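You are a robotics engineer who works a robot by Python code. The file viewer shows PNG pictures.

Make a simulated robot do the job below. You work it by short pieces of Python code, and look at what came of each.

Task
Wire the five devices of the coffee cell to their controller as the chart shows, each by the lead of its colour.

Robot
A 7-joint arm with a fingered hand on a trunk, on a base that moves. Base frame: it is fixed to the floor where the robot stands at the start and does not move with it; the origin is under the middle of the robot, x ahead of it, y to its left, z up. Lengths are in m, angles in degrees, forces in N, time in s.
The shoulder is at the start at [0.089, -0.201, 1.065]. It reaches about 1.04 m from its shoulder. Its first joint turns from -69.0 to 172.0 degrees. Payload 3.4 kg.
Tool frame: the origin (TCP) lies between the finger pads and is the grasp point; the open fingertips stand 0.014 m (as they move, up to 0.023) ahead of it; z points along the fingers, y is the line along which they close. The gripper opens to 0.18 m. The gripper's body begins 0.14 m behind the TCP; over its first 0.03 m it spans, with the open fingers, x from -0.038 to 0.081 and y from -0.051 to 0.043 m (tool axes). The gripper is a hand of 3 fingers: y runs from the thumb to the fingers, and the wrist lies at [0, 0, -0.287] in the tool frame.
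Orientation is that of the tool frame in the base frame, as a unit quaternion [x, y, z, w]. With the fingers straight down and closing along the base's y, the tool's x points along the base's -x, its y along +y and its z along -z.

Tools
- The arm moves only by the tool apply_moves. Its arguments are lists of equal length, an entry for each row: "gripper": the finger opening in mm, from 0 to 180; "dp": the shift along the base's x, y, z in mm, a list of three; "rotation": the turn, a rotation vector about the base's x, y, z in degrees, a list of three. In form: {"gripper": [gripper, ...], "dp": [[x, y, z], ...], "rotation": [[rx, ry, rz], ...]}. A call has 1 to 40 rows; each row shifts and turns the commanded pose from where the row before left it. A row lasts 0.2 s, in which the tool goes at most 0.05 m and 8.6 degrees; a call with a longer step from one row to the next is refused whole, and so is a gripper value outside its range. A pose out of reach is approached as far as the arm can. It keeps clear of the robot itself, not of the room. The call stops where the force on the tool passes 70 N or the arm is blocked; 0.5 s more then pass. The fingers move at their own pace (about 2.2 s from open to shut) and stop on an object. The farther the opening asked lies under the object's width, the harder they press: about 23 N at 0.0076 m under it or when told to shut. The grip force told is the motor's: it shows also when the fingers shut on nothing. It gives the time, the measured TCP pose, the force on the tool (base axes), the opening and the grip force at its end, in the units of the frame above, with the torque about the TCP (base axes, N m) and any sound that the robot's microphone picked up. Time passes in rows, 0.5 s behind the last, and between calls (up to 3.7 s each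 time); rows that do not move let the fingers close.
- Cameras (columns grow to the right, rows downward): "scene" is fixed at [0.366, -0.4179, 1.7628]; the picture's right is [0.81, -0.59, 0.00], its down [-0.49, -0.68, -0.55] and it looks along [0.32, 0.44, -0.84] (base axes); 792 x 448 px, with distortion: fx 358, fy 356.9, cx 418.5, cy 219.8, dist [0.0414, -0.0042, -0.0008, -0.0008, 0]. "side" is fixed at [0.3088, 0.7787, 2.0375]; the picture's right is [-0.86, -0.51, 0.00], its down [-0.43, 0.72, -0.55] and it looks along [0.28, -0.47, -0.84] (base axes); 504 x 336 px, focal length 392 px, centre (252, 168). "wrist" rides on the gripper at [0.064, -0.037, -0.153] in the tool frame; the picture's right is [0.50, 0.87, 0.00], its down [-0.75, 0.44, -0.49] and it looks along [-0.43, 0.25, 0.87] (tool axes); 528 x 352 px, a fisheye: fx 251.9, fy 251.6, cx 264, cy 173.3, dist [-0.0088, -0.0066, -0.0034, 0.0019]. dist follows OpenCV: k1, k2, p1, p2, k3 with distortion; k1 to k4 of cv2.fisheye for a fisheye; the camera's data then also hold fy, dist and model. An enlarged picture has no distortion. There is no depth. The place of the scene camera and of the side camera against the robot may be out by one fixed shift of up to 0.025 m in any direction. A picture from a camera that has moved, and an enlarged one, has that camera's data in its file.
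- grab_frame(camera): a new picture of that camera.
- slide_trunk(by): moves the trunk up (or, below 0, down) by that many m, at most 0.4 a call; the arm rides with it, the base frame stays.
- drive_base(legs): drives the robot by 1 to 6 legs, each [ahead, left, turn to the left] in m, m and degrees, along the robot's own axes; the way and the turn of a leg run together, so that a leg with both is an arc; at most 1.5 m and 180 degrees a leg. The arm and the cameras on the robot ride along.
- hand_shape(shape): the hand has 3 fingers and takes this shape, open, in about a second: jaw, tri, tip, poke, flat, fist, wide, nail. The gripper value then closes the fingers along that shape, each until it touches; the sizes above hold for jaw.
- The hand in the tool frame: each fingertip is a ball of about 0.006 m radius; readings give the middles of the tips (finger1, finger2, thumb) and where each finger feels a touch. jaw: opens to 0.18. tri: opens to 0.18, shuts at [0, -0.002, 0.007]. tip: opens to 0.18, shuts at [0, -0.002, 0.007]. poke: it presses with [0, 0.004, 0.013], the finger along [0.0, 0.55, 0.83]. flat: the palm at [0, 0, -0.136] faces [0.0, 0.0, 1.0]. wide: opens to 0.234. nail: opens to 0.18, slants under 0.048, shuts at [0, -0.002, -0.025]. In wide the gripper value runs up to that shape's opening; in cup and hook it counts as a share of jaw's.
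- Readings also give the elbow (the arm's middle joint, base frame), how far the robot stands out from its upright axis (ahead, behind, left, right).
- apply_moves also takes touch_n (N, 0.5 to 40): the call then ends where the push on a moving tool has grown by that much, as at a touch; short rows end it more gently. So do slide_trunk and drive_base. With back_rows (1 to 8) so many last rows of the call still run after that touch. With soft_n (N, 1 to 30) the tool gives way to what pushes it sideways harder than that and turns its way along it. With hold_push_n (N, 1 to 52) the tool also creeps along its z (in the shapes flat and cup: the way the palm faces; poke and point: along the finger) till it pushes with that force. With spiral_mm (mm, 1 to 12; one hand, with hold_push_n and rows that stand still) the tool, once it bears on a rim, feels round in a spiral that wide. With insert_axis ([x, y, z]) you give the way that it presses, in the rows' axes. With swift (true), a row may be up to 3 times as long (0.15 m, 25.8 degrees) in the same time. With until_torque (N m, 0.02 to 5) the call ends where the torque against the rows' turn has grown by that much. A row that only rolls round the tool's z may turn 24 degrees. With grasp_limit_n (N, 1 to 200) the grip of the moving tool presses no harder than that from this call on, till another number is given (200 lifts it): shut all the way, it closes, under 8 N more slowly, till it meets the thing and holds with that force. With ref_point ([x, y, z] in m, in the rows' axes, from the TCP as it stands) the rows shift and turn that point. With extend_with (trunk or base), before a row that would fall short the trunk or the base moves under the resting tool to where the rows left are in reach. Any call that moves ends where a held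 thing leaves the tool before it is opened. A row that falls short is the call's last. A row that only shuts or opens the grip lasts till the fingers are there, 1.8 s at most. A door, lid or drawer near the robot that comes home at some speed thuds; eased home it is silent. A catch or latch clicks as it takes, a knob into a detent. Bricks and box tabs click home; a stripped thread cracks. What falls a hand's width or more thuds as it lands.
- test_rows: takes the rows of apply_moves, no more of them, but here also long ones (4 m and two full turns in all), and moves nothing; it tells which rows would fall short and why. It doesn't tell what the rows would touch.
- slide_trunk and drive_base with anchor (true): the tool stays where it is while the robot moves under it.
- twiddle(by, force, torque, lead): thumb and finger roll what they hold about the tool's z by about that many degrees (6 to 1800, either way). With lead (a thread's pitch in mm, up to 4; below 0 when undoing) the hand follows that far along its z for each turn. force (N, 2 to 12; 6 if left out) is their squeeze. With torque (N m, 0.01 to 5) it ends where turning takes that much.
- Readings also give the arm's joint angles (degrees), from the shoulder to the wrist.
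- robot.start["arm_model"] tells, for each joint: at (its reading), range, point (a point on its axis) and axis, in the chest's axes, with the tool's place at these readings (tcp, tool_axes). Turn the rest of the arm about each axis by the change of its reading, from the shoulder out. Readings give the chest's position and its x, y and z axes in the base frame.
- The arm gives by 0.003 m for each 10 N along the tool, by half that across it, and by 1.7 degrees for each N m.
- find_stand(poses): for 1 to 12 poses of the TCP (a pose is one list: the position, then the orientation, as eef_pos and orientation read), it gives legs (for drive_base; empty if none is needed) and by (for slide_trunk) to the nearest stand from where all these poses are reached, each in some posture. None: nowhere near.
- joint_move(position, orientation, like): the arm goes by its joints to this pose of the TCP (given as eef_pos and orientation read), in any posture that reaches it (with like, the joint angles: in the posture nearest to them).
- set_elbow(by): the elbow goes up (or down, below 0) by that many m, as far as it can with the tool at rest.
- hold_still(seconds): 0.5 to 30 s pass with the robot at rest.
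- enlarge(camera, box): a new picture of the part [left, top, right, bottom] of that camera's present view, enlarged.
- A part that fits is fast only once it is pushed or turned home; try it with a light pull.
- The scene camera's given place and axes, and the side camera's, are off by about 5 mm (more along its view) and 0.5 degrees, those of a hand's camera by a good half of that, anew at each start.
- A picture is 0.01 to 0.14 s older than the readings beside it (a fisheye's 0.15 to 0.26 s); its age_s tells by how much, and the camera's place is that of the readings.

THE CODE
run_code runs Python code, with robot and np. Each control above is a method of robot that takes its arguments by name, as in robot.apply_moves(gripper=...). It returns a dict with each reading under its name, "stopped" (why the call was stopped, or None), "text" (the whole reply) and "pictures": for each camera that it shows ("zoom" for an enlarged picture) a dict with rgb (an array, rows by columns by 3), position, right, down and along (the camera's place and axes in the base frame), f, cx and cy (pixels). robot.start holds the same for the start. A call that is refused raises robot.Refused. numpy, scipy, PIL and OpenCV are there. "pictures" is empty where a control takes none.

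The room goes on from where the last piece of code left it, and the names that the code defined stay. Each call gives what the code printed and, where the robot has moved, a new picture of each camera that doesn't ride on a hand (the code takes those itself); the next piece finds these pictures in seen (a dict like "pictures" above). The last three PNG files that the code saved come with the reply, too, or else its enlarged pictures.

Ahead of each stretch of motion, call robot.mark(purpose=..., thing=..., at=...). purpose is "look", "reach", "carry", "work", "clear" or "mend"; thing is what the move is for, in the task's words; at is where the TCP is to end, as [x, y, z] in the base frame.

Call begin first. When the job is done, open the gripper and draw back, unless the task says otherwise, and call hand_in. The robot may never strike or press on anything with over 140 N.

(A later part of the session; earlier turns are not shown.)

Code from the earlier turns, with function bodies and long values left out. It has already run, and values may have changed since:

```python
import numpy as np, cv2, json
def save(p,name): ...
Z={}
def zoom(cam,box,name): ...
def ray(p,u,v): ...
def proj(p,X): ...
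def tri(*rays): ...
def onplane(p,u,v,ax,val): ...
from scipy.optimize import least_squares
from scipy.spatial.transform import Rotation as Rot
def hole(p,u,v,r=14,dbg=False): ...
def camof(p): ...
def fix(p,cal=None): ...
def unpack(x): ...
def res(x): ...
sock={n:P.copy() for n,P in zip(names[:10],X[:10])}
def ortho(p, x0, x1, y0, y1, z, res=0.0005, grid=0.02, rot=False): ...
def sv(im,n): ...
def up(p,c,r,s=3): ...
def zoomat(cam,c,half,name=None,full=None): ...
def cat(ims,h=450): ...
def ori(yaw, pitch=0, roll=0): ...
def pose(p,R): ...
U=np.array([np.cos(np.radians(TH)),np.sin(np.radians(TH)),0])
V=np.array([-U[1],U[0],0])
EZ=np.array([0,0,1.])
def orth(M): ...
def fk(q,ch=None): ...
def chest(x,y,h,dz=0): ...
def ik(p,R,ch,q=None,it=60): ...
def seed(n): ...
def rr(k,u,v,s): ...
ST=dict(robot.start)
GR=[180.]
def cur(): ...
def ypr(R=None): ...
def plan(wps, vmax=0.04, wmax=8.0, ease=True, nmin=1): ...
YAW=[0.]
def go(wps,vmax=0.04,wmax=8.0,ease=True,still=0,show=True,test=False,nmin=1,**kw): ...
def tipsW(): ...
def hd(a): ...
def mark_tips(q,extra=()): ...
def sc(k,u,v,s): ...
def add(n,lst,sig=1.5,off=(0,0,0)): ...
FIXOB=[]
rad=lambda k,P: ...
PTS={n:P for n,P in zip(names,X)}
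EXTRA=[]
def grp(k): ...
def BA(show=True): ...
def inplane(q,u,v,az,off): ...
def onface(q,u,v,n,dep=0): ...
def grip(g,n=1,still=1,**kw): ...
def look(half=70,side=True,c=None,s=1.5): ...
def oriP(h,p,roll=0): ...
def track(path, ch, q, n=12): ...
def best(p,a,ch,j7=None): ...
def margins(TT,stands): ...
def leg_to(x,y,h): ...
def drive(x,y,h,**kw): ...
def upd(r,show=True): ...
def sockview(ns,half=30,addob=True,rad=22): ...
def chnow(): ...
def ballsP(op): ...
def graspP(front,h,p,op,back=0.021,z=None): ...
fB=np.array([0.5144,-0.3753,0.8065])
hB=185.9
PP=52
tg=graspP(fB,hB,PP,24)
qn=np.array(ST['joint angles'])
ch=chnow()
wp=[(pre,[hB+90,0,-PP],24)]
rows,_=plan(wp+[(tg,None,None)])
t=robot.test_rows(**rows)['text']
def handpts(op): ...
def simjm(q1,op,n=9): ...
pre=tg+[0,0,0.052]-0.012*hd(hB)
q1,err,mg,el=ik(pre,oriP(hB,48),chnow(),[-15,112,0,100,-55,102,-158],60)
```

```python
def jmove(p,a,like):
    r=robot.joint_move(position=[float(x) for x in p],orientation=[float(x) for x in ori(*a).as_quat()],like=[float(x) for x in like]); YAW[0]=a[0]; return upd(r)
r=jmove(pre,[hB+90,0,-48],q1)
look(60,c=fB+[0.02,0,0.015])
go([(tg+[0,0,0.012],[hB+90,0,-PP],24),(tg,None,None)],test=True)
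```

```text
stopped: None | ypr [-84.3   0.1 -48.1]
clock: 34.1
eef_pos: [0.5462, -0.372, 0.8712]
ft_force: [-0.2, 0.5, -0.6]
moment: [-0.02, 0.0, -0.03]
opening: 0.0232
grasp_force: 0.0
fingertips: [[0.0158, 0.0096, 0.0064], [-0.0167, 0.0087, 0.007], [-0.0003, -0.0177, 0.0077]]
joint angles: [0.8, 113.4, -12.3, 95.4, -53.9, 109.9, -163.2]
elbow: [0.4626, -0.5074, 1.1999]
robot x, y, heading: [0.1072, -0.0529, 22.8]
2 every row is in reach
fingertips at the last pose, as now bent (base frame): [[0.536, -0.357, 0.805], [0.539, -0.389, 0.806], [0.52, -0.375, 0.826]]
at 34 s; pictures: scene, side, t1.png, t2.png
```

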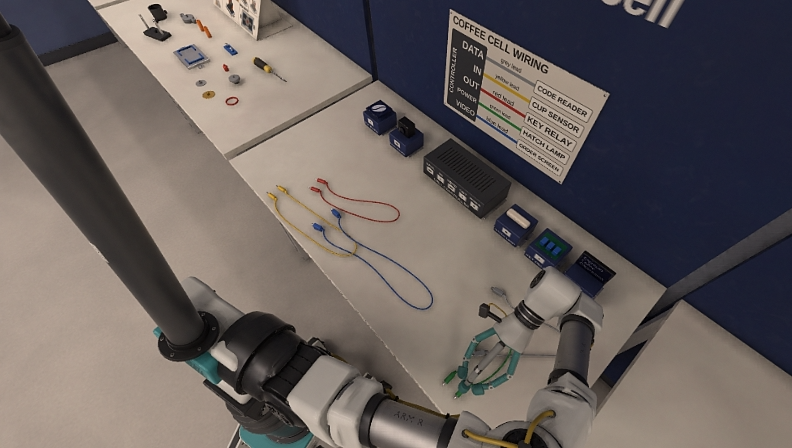

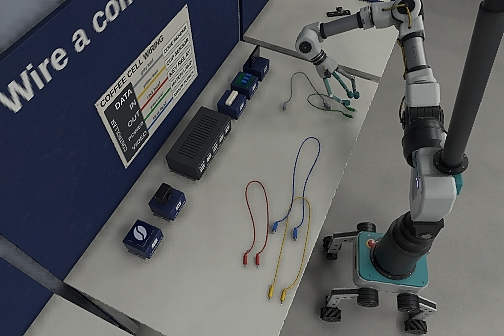

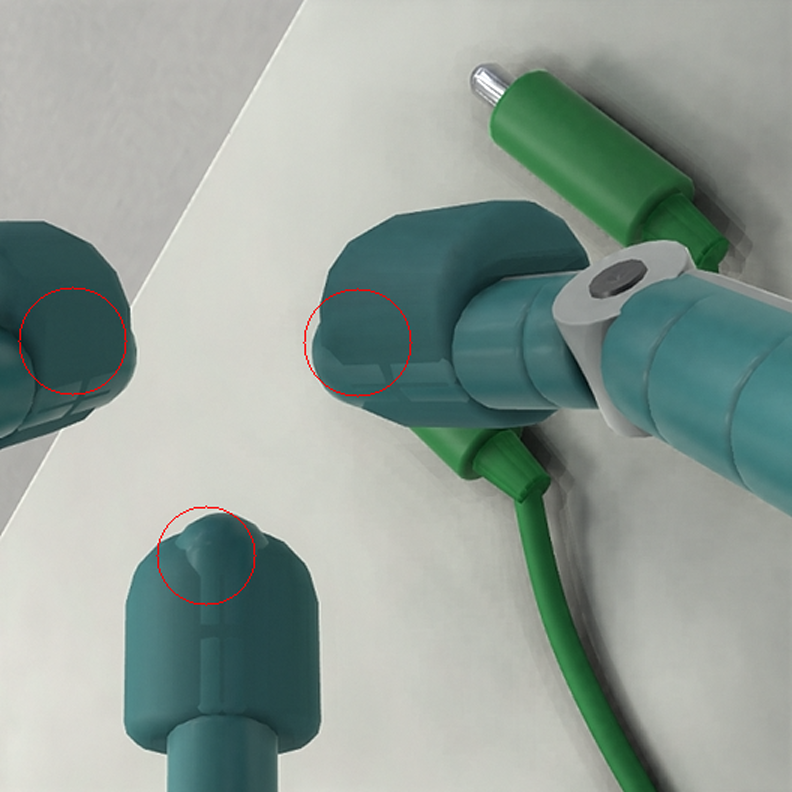

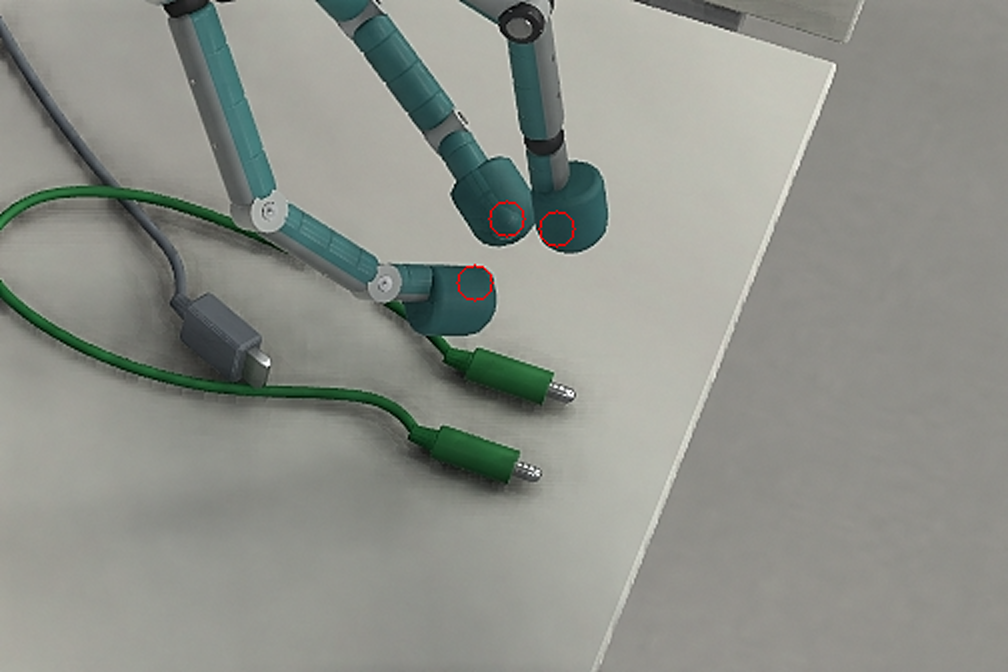

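```python
Z['H6']=Z['L']; TP6=tipsW()
add('Gt1',[('H6',488,81,1.5)],2.0,(0.0025,0,0))
add('GbA',[('H4',352,259,2),('H6',712,252,1.5)],2.0); add('GbB',[('H4',767,276,2),('H6',533,488,1.5)],2.0)
FIXOB.append((TP6[1],'H6',222/1.5,513/1.5+rad('H6',TP6[1]),4))
FIXOB.append((TP6[2],'H6',137/1.5-rad('H6',TP6[2]),347/1.5,5)); FIXOB.append((TP6[0],'H6',312/1.5+rad('H6',TP6[0]),347/1.5,5))
EXTRA.append(lambda P:[(P[k][2]-0.807)/0.0007 for k in('Gt1','Gt2','GbA','GbB')])
BA(False)
for k in ('Gt1','Gt2','GbA','GbB','LAMP','POWER'): print(k,PTS[k])
for P,k,u,v,s in FIXOB: print(k,proj(fix(Z[k]),P)[0]-(u,v))
print(onplane(fix(Z['H6']),533/1.5,488/1.5,2,0.807),onplane(fix(Z['H6']),488/1.5,81/1.5,2,0.807))
```

```text
36.3224492671995 261 {'scene': array([ 0.0104,  0.0006, -0.0031, -0.0043, -0.0025,  0.0054]), 'side': array([ 0.0076,  0.0041, -0.0059,  0.0009, -0.0005, -0.0045]), 'wrist': array([-0.0003, -0.0021, -0.0018,  0.0008, -0.0012,  0.0007])} [0.0004 0.0004 0.0007 0.0016 0.0015 0.0019]
[[-0.0002  0.     -0.0001  0.0004  0.0015 -0.0008]
 [-0.     -0.      0.     -0.      0.      0.0001]
 [ 0.0002  0.0004 -0.      0.002  -0.0011 -0.0003]
 [ 0.     -0.0004 -0.     -0.001  -0.0001  0.0009]]
Gt1 [ 0.5024 -0.3371  0.8073]
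Gt2 [ 0.5062 -0.3766  0.8073]
GbA [ 0.5479 -0.3324  0.807 ]
GbB [ 0.5519 -0.3718  0.807 ]
LAMP [ 0.9099 -0.1247  0.8404]
POWER [0.8955 0.0043 0.8404]
m2 [5.3633 9.81  ]
H3 [-5.2427  2.3065]
H3 [ 2.2265 -3.1411]
H3 [ 3.1891 -7.2317]
H6 [-10.0057  -2.8589]
H6 [-6.8306 -2.9975]
H6 [-3.7038 -1.8644]
[ 0.552  -0.3718  0.807 ] [ 0.5048 -0.337   0.807 ]
at 34 s; pictures: none, as the robot has not moved
```

```python
fB=np.array([0.5152,-0.3756,0.807]); hB=186.0
tg=graspP(fB,hB,PP,24,back=0.021); AP=[hB+90,0,-PP]
r=go([(tg+[0,0,0.011],AP,24)],vmax=0.02,show=False)
r=go([(tg-[0,0,0.003],AP,24)],vmax=0.002,ease=False,touch_n=2.0); print(tg); print(tipsW()); look(60)
```

```text
stopped: stopped in row 7: the force on the tool changed by as much as was asked; the commanded pose now lies on the row's line, as far along as the tool got | ypr [-84.3  -0.1 -52.1]
clock: 37.4
eef_pos: [0.5358, -0.3757, 0.8187]
ft_force: [-0.2, -0.2, 1.6]
moment: [0.0, 0.01, -0.01]
opening: 0.0225
grasp_force: 0.0
fingertips: [[0.0161, 0.009, 0.0082], [-0.0167, 0.0087, 0.007], [-0.0003, -0.0177, 0.0077]]
touch: [[0.0139, 0.0116, 0.015], [-0.0134, 0.0119, 0.0156], -]
joint angles: [-11.5, 111.1, -7.9, 93.7, -55.0, 106.4, -164.5]
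elbow: [0.4852, -0.5033, 1.1738]
robot x, y, heading: [0.1072, -0.0529, 22.8]
[ 0.5365 -0.3734  0.8182]
[[ 0.5333 -0.3598  0.8066]
 [ 0.5373 -0.3923  0.8075]
 [ 0.519  -0.3777  0.8279]]
at 38 s; pictures: scene, side, t1.png, t2.png
```

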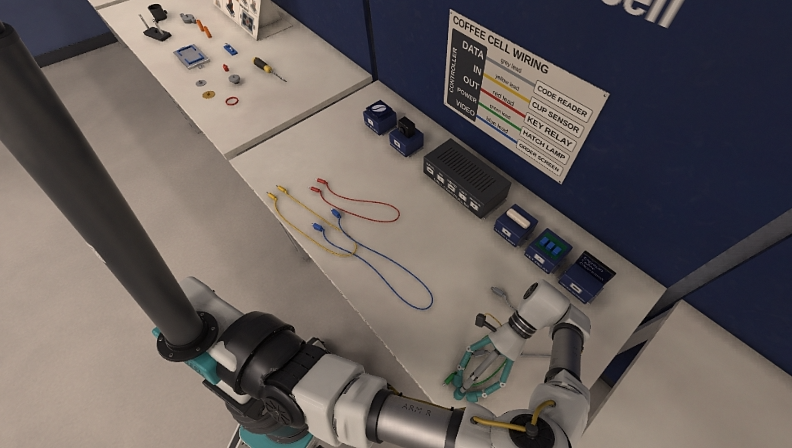

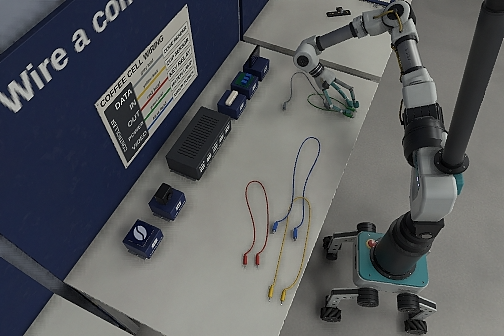

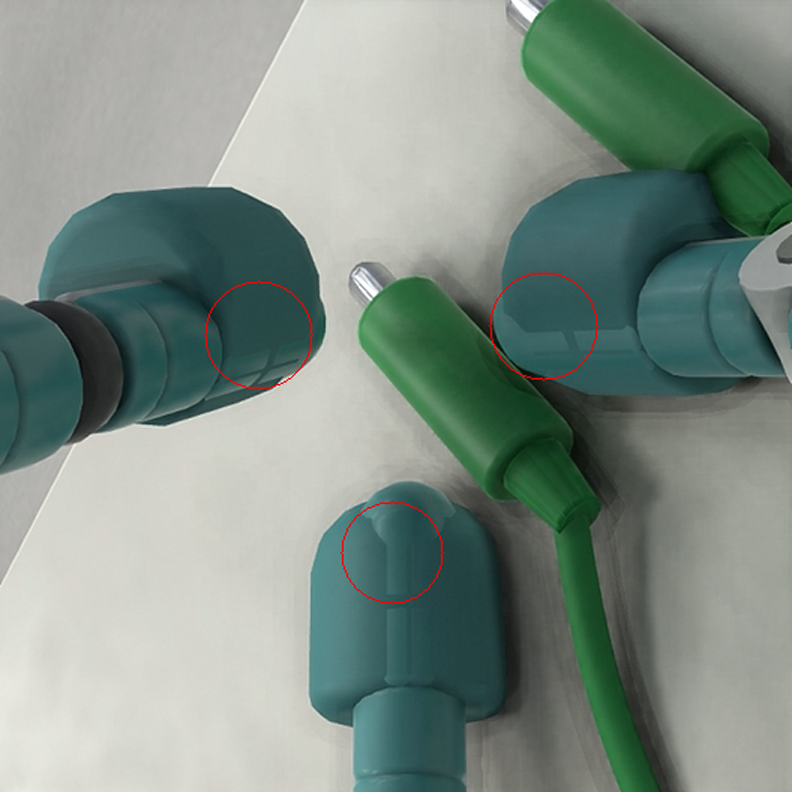

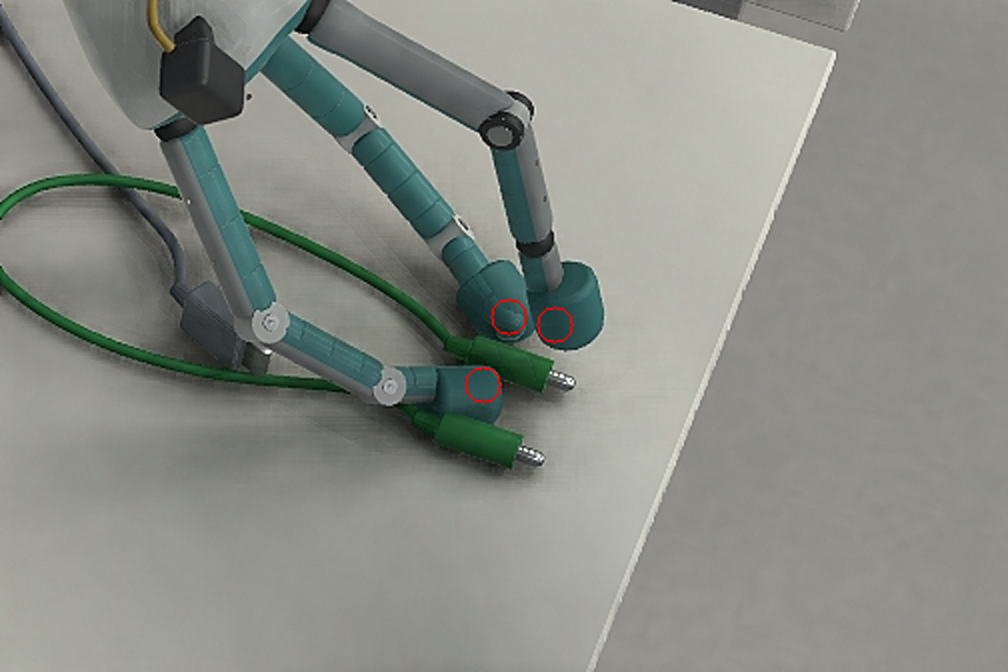

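```python
r=upd(robot.apply_moves(gripper=[20,16,12.5,12.5],dp=[[0.2,1.2,0],[0,0.9,0],[0,0,0],[0,0,0]],rotation=[[0,0,0]]*4)); GR[0]=12.5
print(tipsW()); look(50)
```

```text
stopped: None | ypr [-84.3  -0.1 -52.1]
clock: 39.2
eef_pos: [0.5365, -0.3715, 0.8181]
ft_force: [0.0, 0.4, 0.8]
mean force: [0.02, 0.07, 0.93]
moment: [0.0, 0.01, 0.04]
opening: 0.0132
grasp_force: 0.0
fingertips: [[0.0117, 0.0081, 0.0081], [-0.0122, 0.0075, 0.0081], [0.0004, -0.0123, 0.0067]]
touch: [[0.0098, 0.011, 0.0137], [-0.0091, 0.0103, 0.0143], -]
joint angles: [-12.0, 111.3, -7.5, 93.9, -54.9, 106.2, -164.3]
elbow: [0.4864, -0.502, 1.1758]
robot x, y, heading: [0.1073, -0.0529, 22.8]
[[ 0.5339 -0.36    0.8067]
 [ 0.5359 -0.3838  0.8072]
 [ 0.5237 -0.3724  0.8237]]
at 39 s; pictures: scene, side, t1.png, t2.png
```

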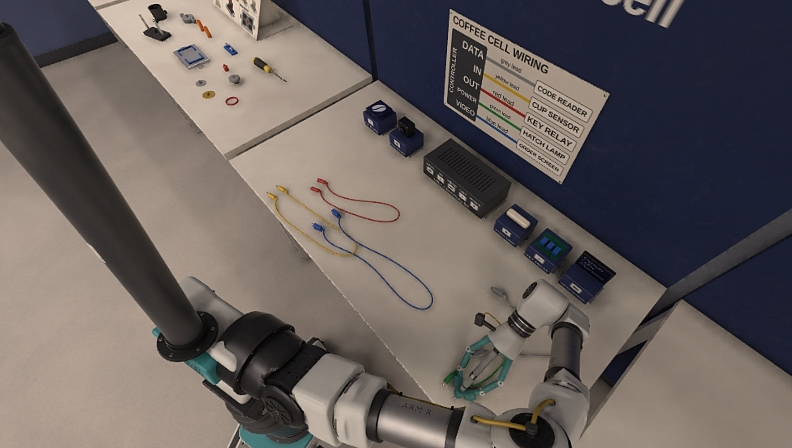

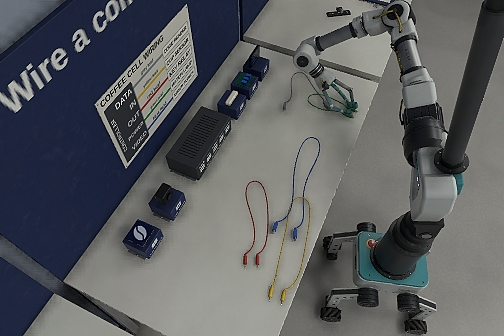

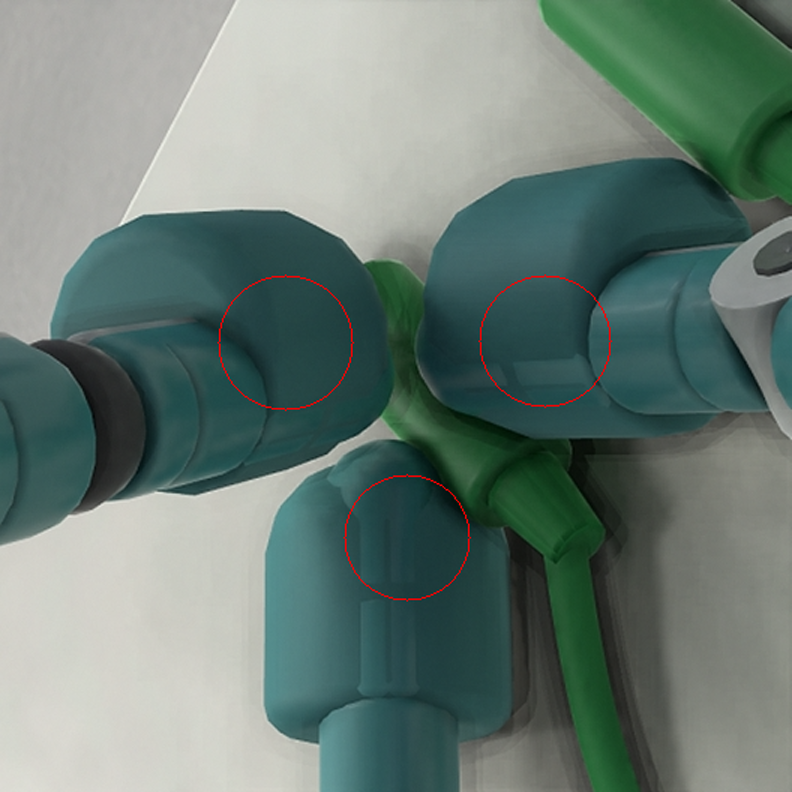

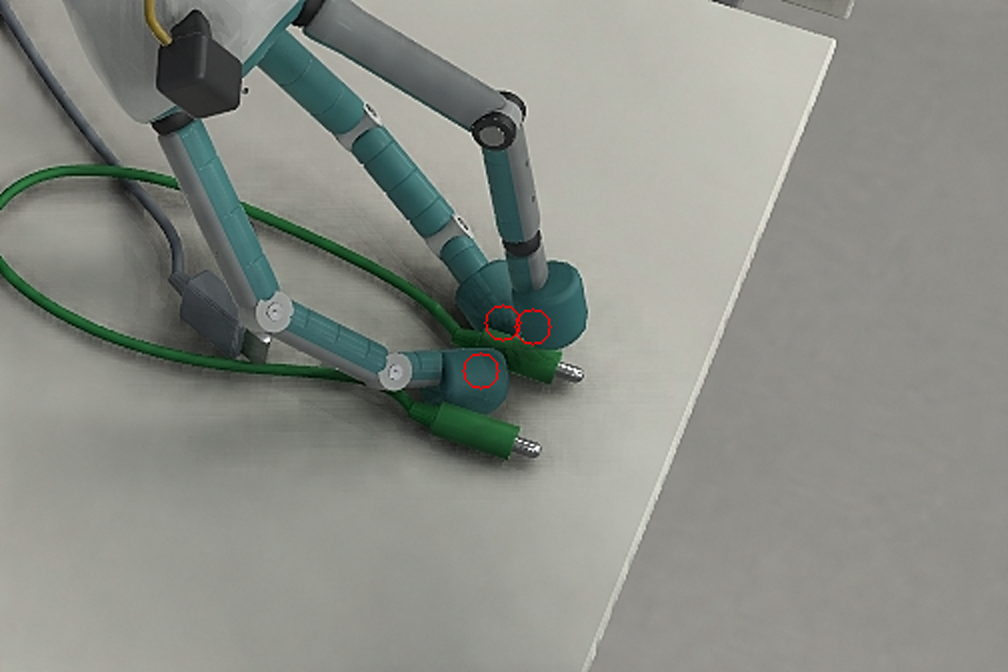

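```python
r=robot.grab_frame(camera='wrist'); print([k for k in r],r['text'])
r=upd(robot.hold_still(seconds=0.5)); print(tipsW()); look(50)
```

```text
['stopped', 'text', 'taken', 'pictures'] taken
stopped: None | ypr [-84.3  -0.1 -52.1]
clock: 39.7
eef_pos: [0.5365, -0.3714, 0.8182]
ft_force: [0.8, 0.0, 1.8]
mean force: [-0.15, 0.12, 1.65]
moment: [0.01, -0.05, 0.02]
opening: 0.0125
grasp_force: 0.2
fingertips: [[0.0117, 0.0081, 0.0081], [-0.0122, 0.0075, 0.0081], [0.0004, -0.0123, 0.0067]]
touch: [[0.0085, 0.0103, 0.0129], [-0.007, 0.0083, 0.01], -]
joint angles: [-12.0, 111.3, -7.5, 93.8, -54.9, 106.2, -164.3]
elbow: [0.4864, -0.502, 1.1758]
robot x, y, heading: [0.1072, -0.0529, 22.8]
[[ 0.5339 -0.3599  0.8068]
 [ 0.5359 -0.3837  0.8073]
 [ 0.5237 -0.3723  0.8238]]
at 40 s; pictures: scene, side, t1.png, t2.png
```

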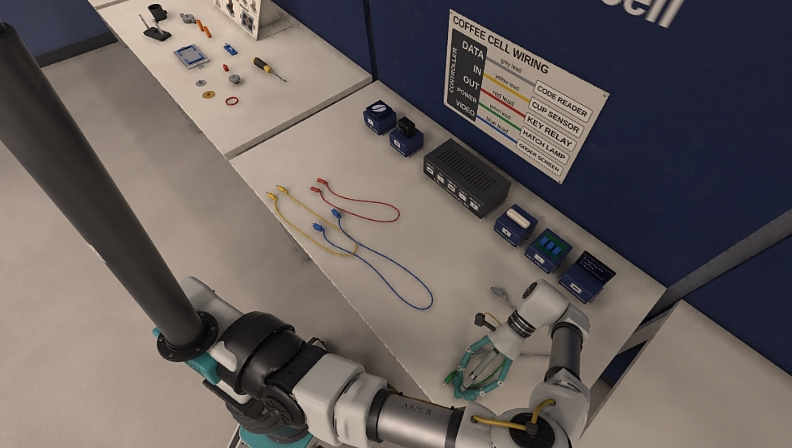

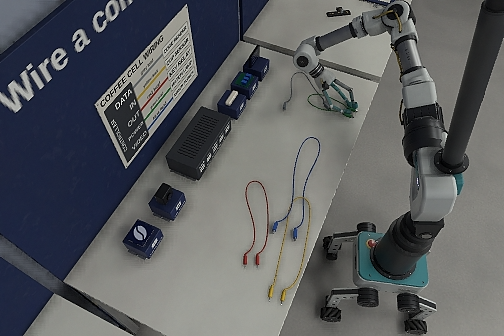

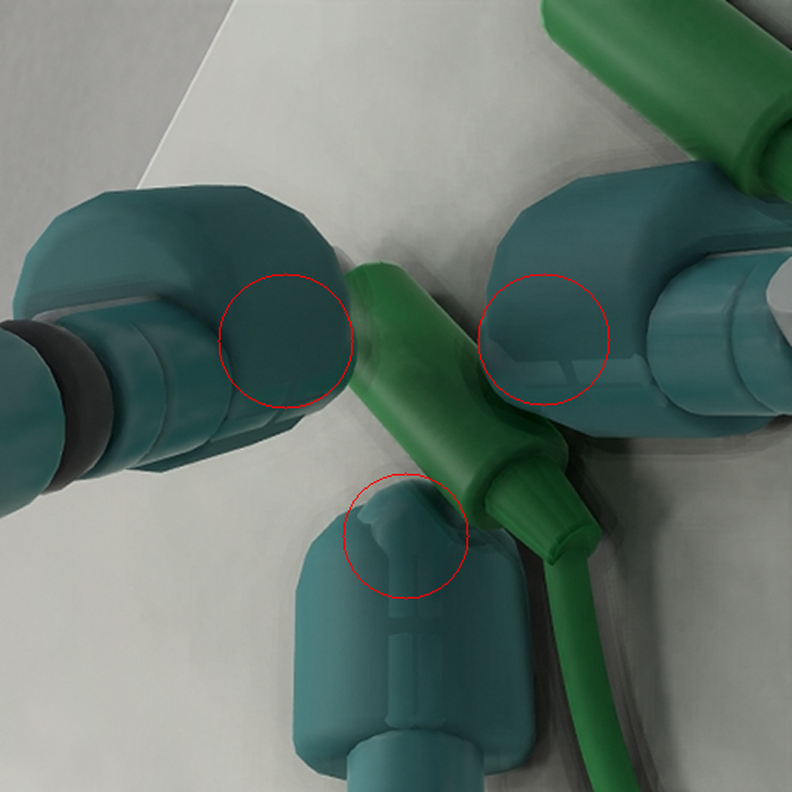

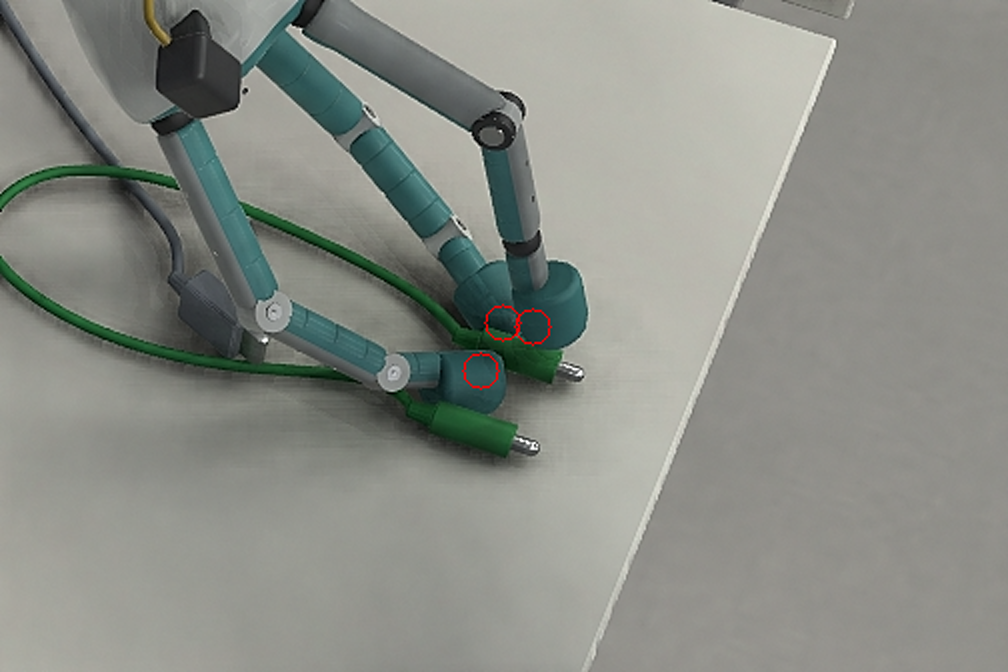

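```python
r=grip(0,2,still=2,grasp_limit_n=12); print(tipsW()); look(50)
```

```text
stopped: None | ypr [-84.3  -0.1 -52.1]
clock: 41.3
eef_pos: [0.5366, -0.3714, 0.8181]
ft_force: [0.9, -0.6, -0.2]
mean force: [0.43, -0.06, 0.1]
moment: [0.03, -0.01, -0.01]
opening: 0.0076
grasp_force: 11.7
fingertips: [[0.0083, 0.0007, 0.0062], [-0.008, 0.0004, 0.0064], [0.0, -0.0022, 0.0034]]
touch: [[0.0048, 0.0034, 0.0107], [-0.0053, 0.0028, 0.0098], -]
joint angles: [-12.0, 111.3, -7.5, 93.9, -54.9, 106.2, -164.2]
elbow: [0.4864, -0.502, 1.1758]
robot x, y, heading: [0.1073, -0.0529, 22.8]
[[ 0.5313 -0.3636  0.8137]
 [ 0.5326 -0.3798  0.8138]
 [ 0.5326 -0.3718  0.8177]]
at 41 s; pictures: scene, side, t1.png, t2.png
```

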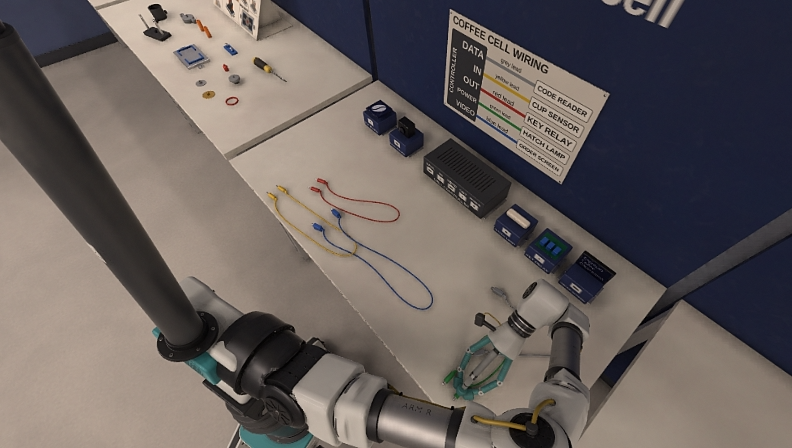

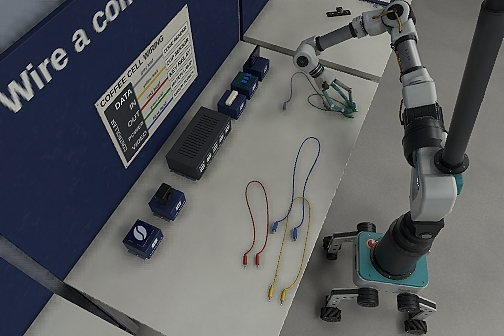

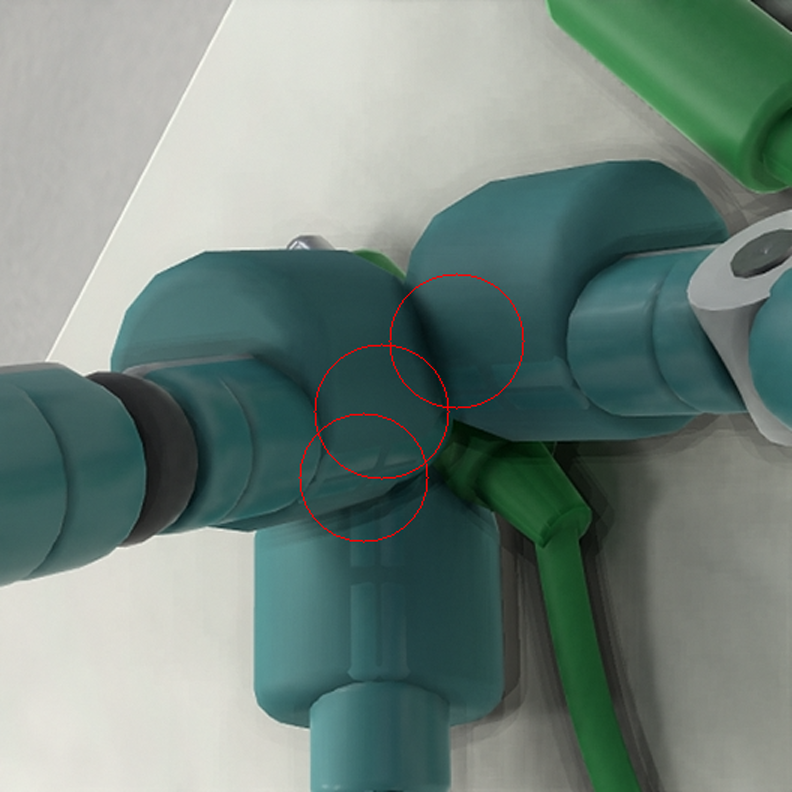

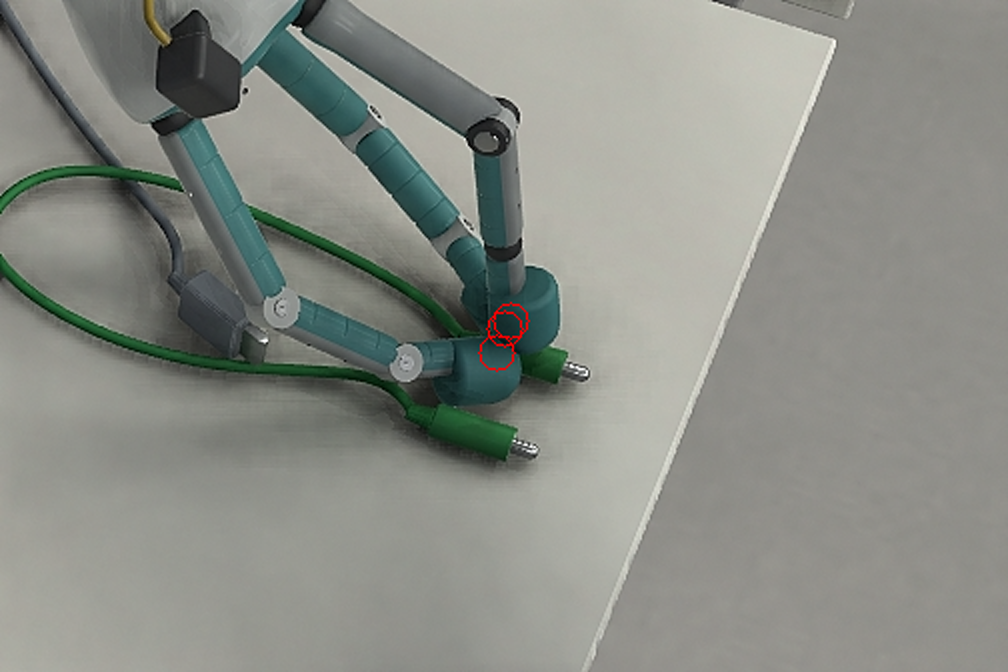

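```python
Z['LC']=zoomat('scene',fB,16); im=mark_tips(Z['LC']); sv(im,'t3.png')
print('tip',tri(ray(fix(Z['L']),305/1.5,254/1.5),ray(fix(Z['LS']),583/2,373/2)))
print('boot on plane',onplane(fix(Z['L']),565/1.5,527/1.5,2,0.807),onplane(fix(Z['L']),565/1.5,527/1.5,2,0.811))
print('tip side on plane',onplane(fix(Z['LS']),583/2,373/2,2,0.807))
```

```text
tip (array([ 0.5032, -0.3765,  0.8063]), [0.0007789728596766062, 0.0007789728596764807])
boot on plane [ 0.5486 -0.3693  0.807 ] [ 0.5509 -0.3671  0.811 ]
tip side on plane [ 0.503  -0.3769  0.807 ]
at 41 s; pictures: t3.png
```

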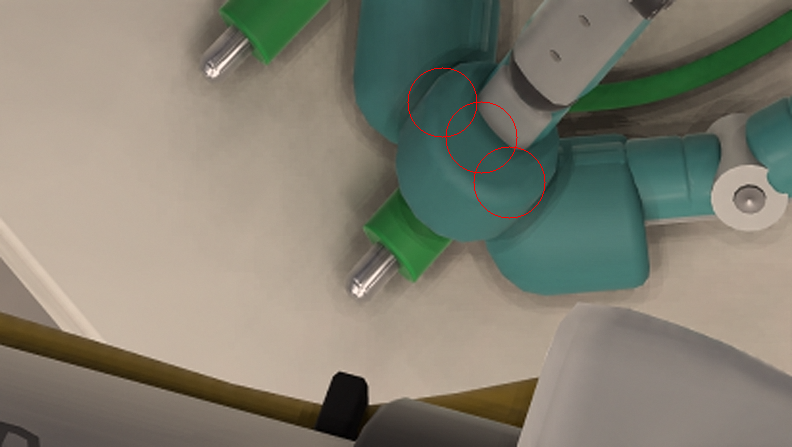

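```python
robot.mark(purpose='carry',thing='green lead plug to HATCH LAMP',at=[float(x) for x in sock['LAMP']-0.03*U+[0,0,0.011]])
p,R=cur()
r=go([(p+[0.003,0,0.025],[276,0,-50],None)],vmax=0.008,still=2); print(tipsW()); look(50)
Z['LC']=zoomat('scene',cur()[0],16); sv(mark_tips(Z['LC']),'t3.png')
```

```text
stopped: None | ypr [-83.6   0.2 -50. ]
clock: 42.8
eef_pos: [0.5388, -0.372, 0.8419]
ft_force: [0.5, -0.2, -0.2]
mean force: [0.21, 0.18, 0.34]
moment: [0.0, 0.02, -0.02]
opening: 0.0072
grasp_force: 11.4
fingertips: [[0.0083, 0.0007, 0.0062], [-0.008, 0.0004, 0.0064], [0.0, -0.0022, 0.0034]]
touch: [[0.0045, 0.0015, 0.0102], [-0.0052, 0.003, 0.0102], -]
joint angles: [-5.1, 111.6, -10.0, 95.3, -55.3, 108.2, -163.3]
elbow: [0.4719, -0.5063, 1.1856]
robot x, y, heading: [0.1072, -0.0529, 22.8]
[[ 0.5336 -0.3642  0.8374]
 [ 0.5351 -0.3805  0.8375]
 [ 0.5348 -0.3725  0.8414]]
at 43 s; pictures: scene, side, t1.png, t2.png, t3.png
```

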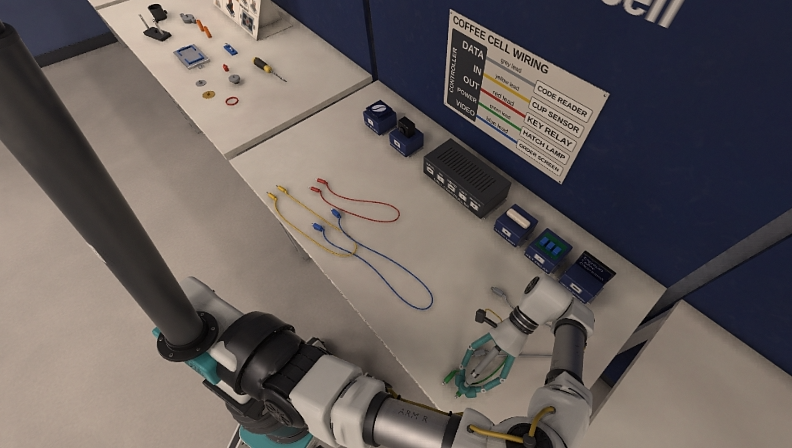

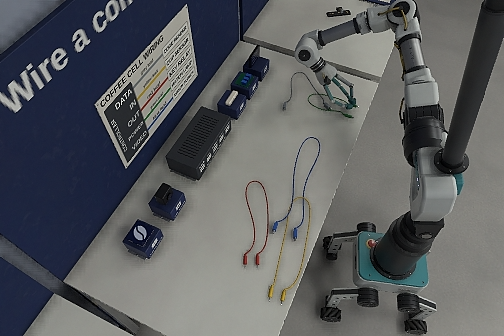

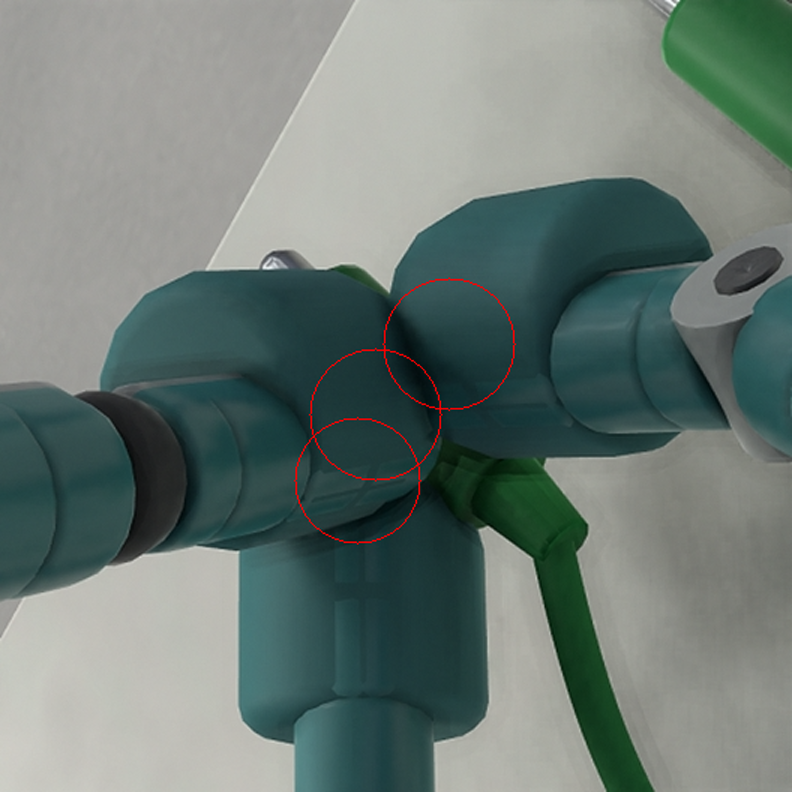

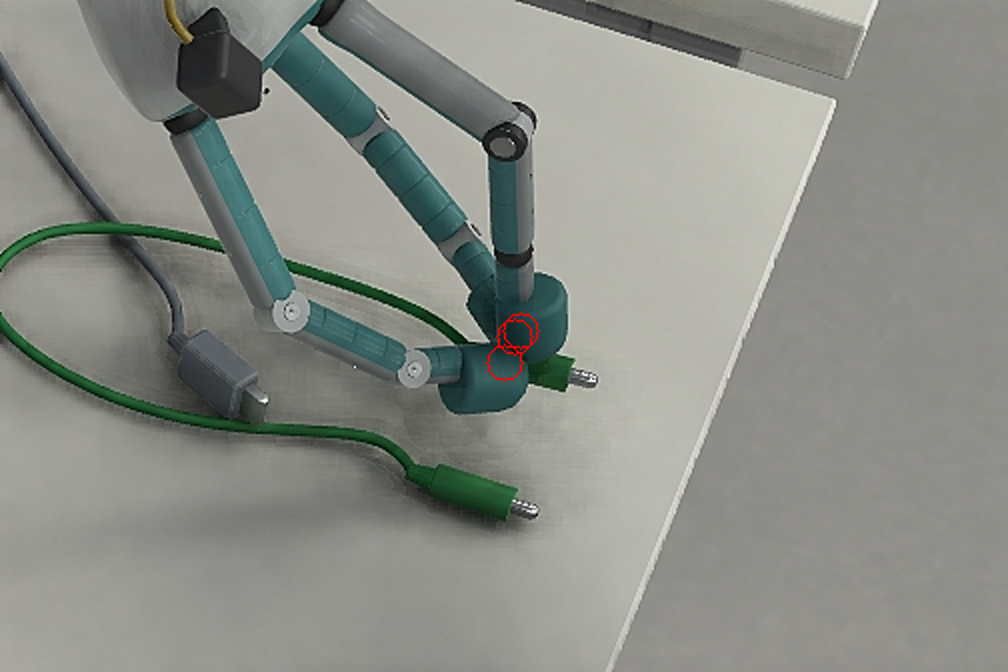

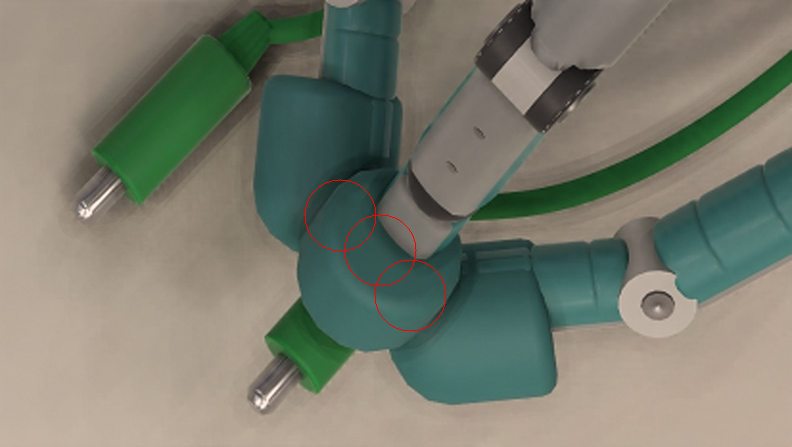

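```python
p,R=cur()
X,e=tri(ray(fix(Z['L']),286/1.5,276/1.5),ray(fix(Z['LS']),591/2,379/2),ray(fix(Z['LC']),263,399)); print(X,e,R.inv().apply(X-p))
o,d=ray(fix(Z['L']),563/1.5,541/1.5)
ts=np.linspace(0.14,0.2,601); Pb=o+np.outer(ts,d); L=np.linalg.norm(Pb-X,axis=1); idx=np.where(np.diff(np.sign(L-0.0433)))[0]
for i in idx: a=X-Pb[i]; print(Pb[i],np.degrees(np.arctan2(a[1],a[0])),np.degrees(np.arcsin(a[2]/np.linalg.norm(a))))
print(L.min())
# scene view: axis direction
a=onplane(fix(Z['LC']),263,399,2,X[2]); b=onplane(fix(Z['LC']),296,362,2,X[2]); print(np.degrees(np.arctan2(*(a-b)[1::-1])))
```

```text
[ 0.5069 -0.3782  0.8304] [0.0005454506757236226, 0.0005631357379908379, 0.0004910138863903864] [-0.0026 -0.012   0.0323]
[ 0.5496 -0.3731  0.8255] -173.09976757699792 6.448291826279124
0.040164675527246445
-172.51367761914958
at 43 s; pictures: none, as the robot has not moved
```

```python
def dirv(h,pt): return np.array([np.cos(np.radians(h))*np.cos(np.radians(pt)),np.sin(np.radians(h))*np.cos(np.radians(pt)),np.sin(np.radians(pt))])
PL=dict(d=R.inv().apply(dirv(187.5,2))); PL['tip']=R.inv().apply(X-p)+0.0027*PL['d']
def insert_pose(n,gap,up=0,left=0):
    def f(x): return ori(x[0],0,x[1]).apply(PL['d'])-U
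    if 'w' in PL:
        def f(x): Rn=ori(x[0],x[2],x[1]); return np.r_[Rn.apply(PL['d'])-U,Rn.apply(PL['w'])[2]]
        x=least_squares(f,[96,-52,0]).x; a=[x[0],x[2],x[1]]
    else:
        x=least_squares(f,[96,-52]).x; a=[x[0],0,x[1]]
    return sock[n]-gap*U+up*EZ+left*V-ori(*a).apply(PL['tip']),a
tg,A=insert_pose('POWER',0.015); print(tg,A,PL)
wp=[([0.565,-0.365,0.91],[258,0,-30],None),([0.63,-0.30,0.97],[195,0,-8],None),([0.75,-0.13,0.94],[128,0,-25],None),(tg-0.03*U+[0,-0.008,0.012],[A[0]+3,0,A[2]+3],None),(tg,A,None)]
go(wp,test=True,vmax=0.035,wmax=7.5)
q=np.array(ST['joint angles']); p,R=cur()
for o in track([(p,[276.4,0,-50])]+[(w[0],w[1]) for w in wp],chnow(),q,6): print(*o)
```

```text
[ 0.8462 -0.0032  0.8531] [np.float64(95.30696734044504), 0, np.float64(-48.01669971498126)] {'d': array([-0.0177, -0.6688,  0.7432]), 'tip': array([-0.0026, -0.0138,  0.0343])}
30 every row is in reach
fingertips at the last pose, as now bent (base frame): [[0.852, -0.011, 0.849], [0.851, 0.005, 0.849], [0.852, -0.003, 0.853]]
[  30.  118.  -32.  100.  -51.  100. -151.] 8 0.0 [ 0.38 -0.54  1.23]
[ 36. 129. -26. 110. -48.  79. -83.] 18 0.0 [ 0.33 -0.51  1.29]
[ 10. 133.  -5. 115. -53.  42.   2.] 14 0.0 [ 0.42 -0.45  1.32]
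[ -28.  141.   36.  119. -117.   55.  100.] 3 0.0 [ 0.56 -0.33  1.28]
[ -40.  137.   49.  115. -124.   65.   99.] 9 0.0 [ 0.6  -0.33  1.22]
at 43 s; pictures: scene, side
```

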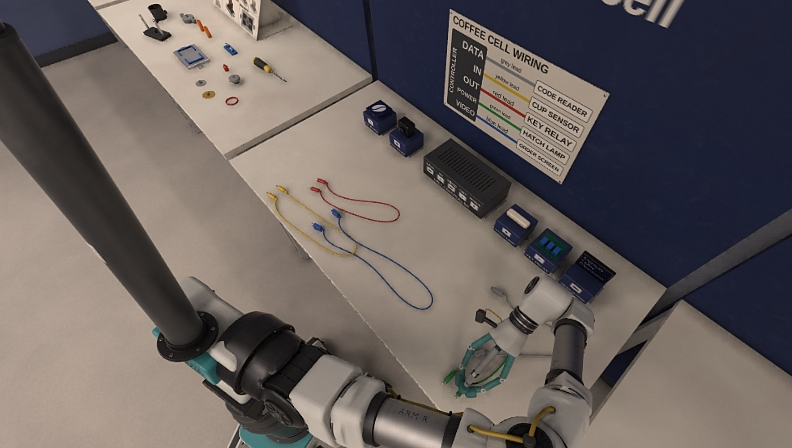

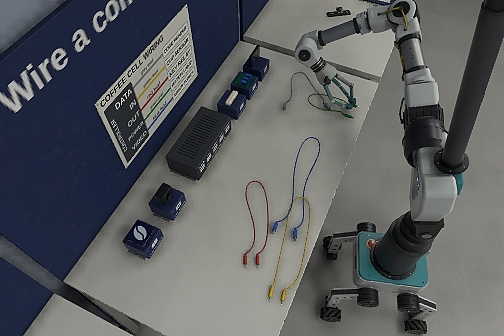

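```python
robot.mark(purpose='carry',thing='green lead plug to POWER socket',at=[float(x) for x in insert_pose('POWER',-0.01)[0]])
r=go(wp,vmax=0.035,wmax=7.5,still=2)
def tipW(): p,R=cur(); return p+R.apply(PL['tip'])
def look3(c=None,half=45,extra=()):
    c=tipW() if c is None else c
    q=zoomat('wrist',c,half); Z['L']=q; sv(cv2.resize(mark_tips(q,extra),None,fx=1.5,fy=1.5,interpolation=cv2.INTER_CUBIC),'t1.png')
    q=zoomat('side',c,20); Z['LS']=q; sv(cv2.resize(mark_tips(q,extra),None,fx=2,fy=2,interpolation=cv2.INTER_CUBIC),'t2.png')
    q=zoomat('scene',c,20); Z['LC']=q; sv(mark_tips(q,extra),'t3.png')
look3(extra=[tipW(),sock['POWER']])
```

```text
stopped: stopped in row 7: the held thing left the tool; the commanded pose is now the measured one | ypr [-106.9   -0.1  -27.1]
clock: 44.6
eef_pos: [0.5739, -0.364, 0.918]
ft_force: [0.0, -0.6, -0.7]
moment: [-0.02, 0.0, 0.0]
opening: 0.0072
grasp_force: 12.2
fingertips: [[0.0083, 0.0007, 0.0062], [-0.008, 0.0004, 0.0064], [0.0, -0.0022, 0.0034]]
touch: [[0.0052, 0.0016, 0.01], [-0.0058, 0.0017, 0.0094], -]
joint angles: [32.5, 121.2, -33.7, 101.6, -48.2, 96.9, -147.8]
elbow: [0.3669, -0.5306, 1.2434]
robot x, y, heading: [0.1072, -0.0531, 22.8]
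at 46 s; pictures: scene, side, t1.png, t2.png, t3.png
```

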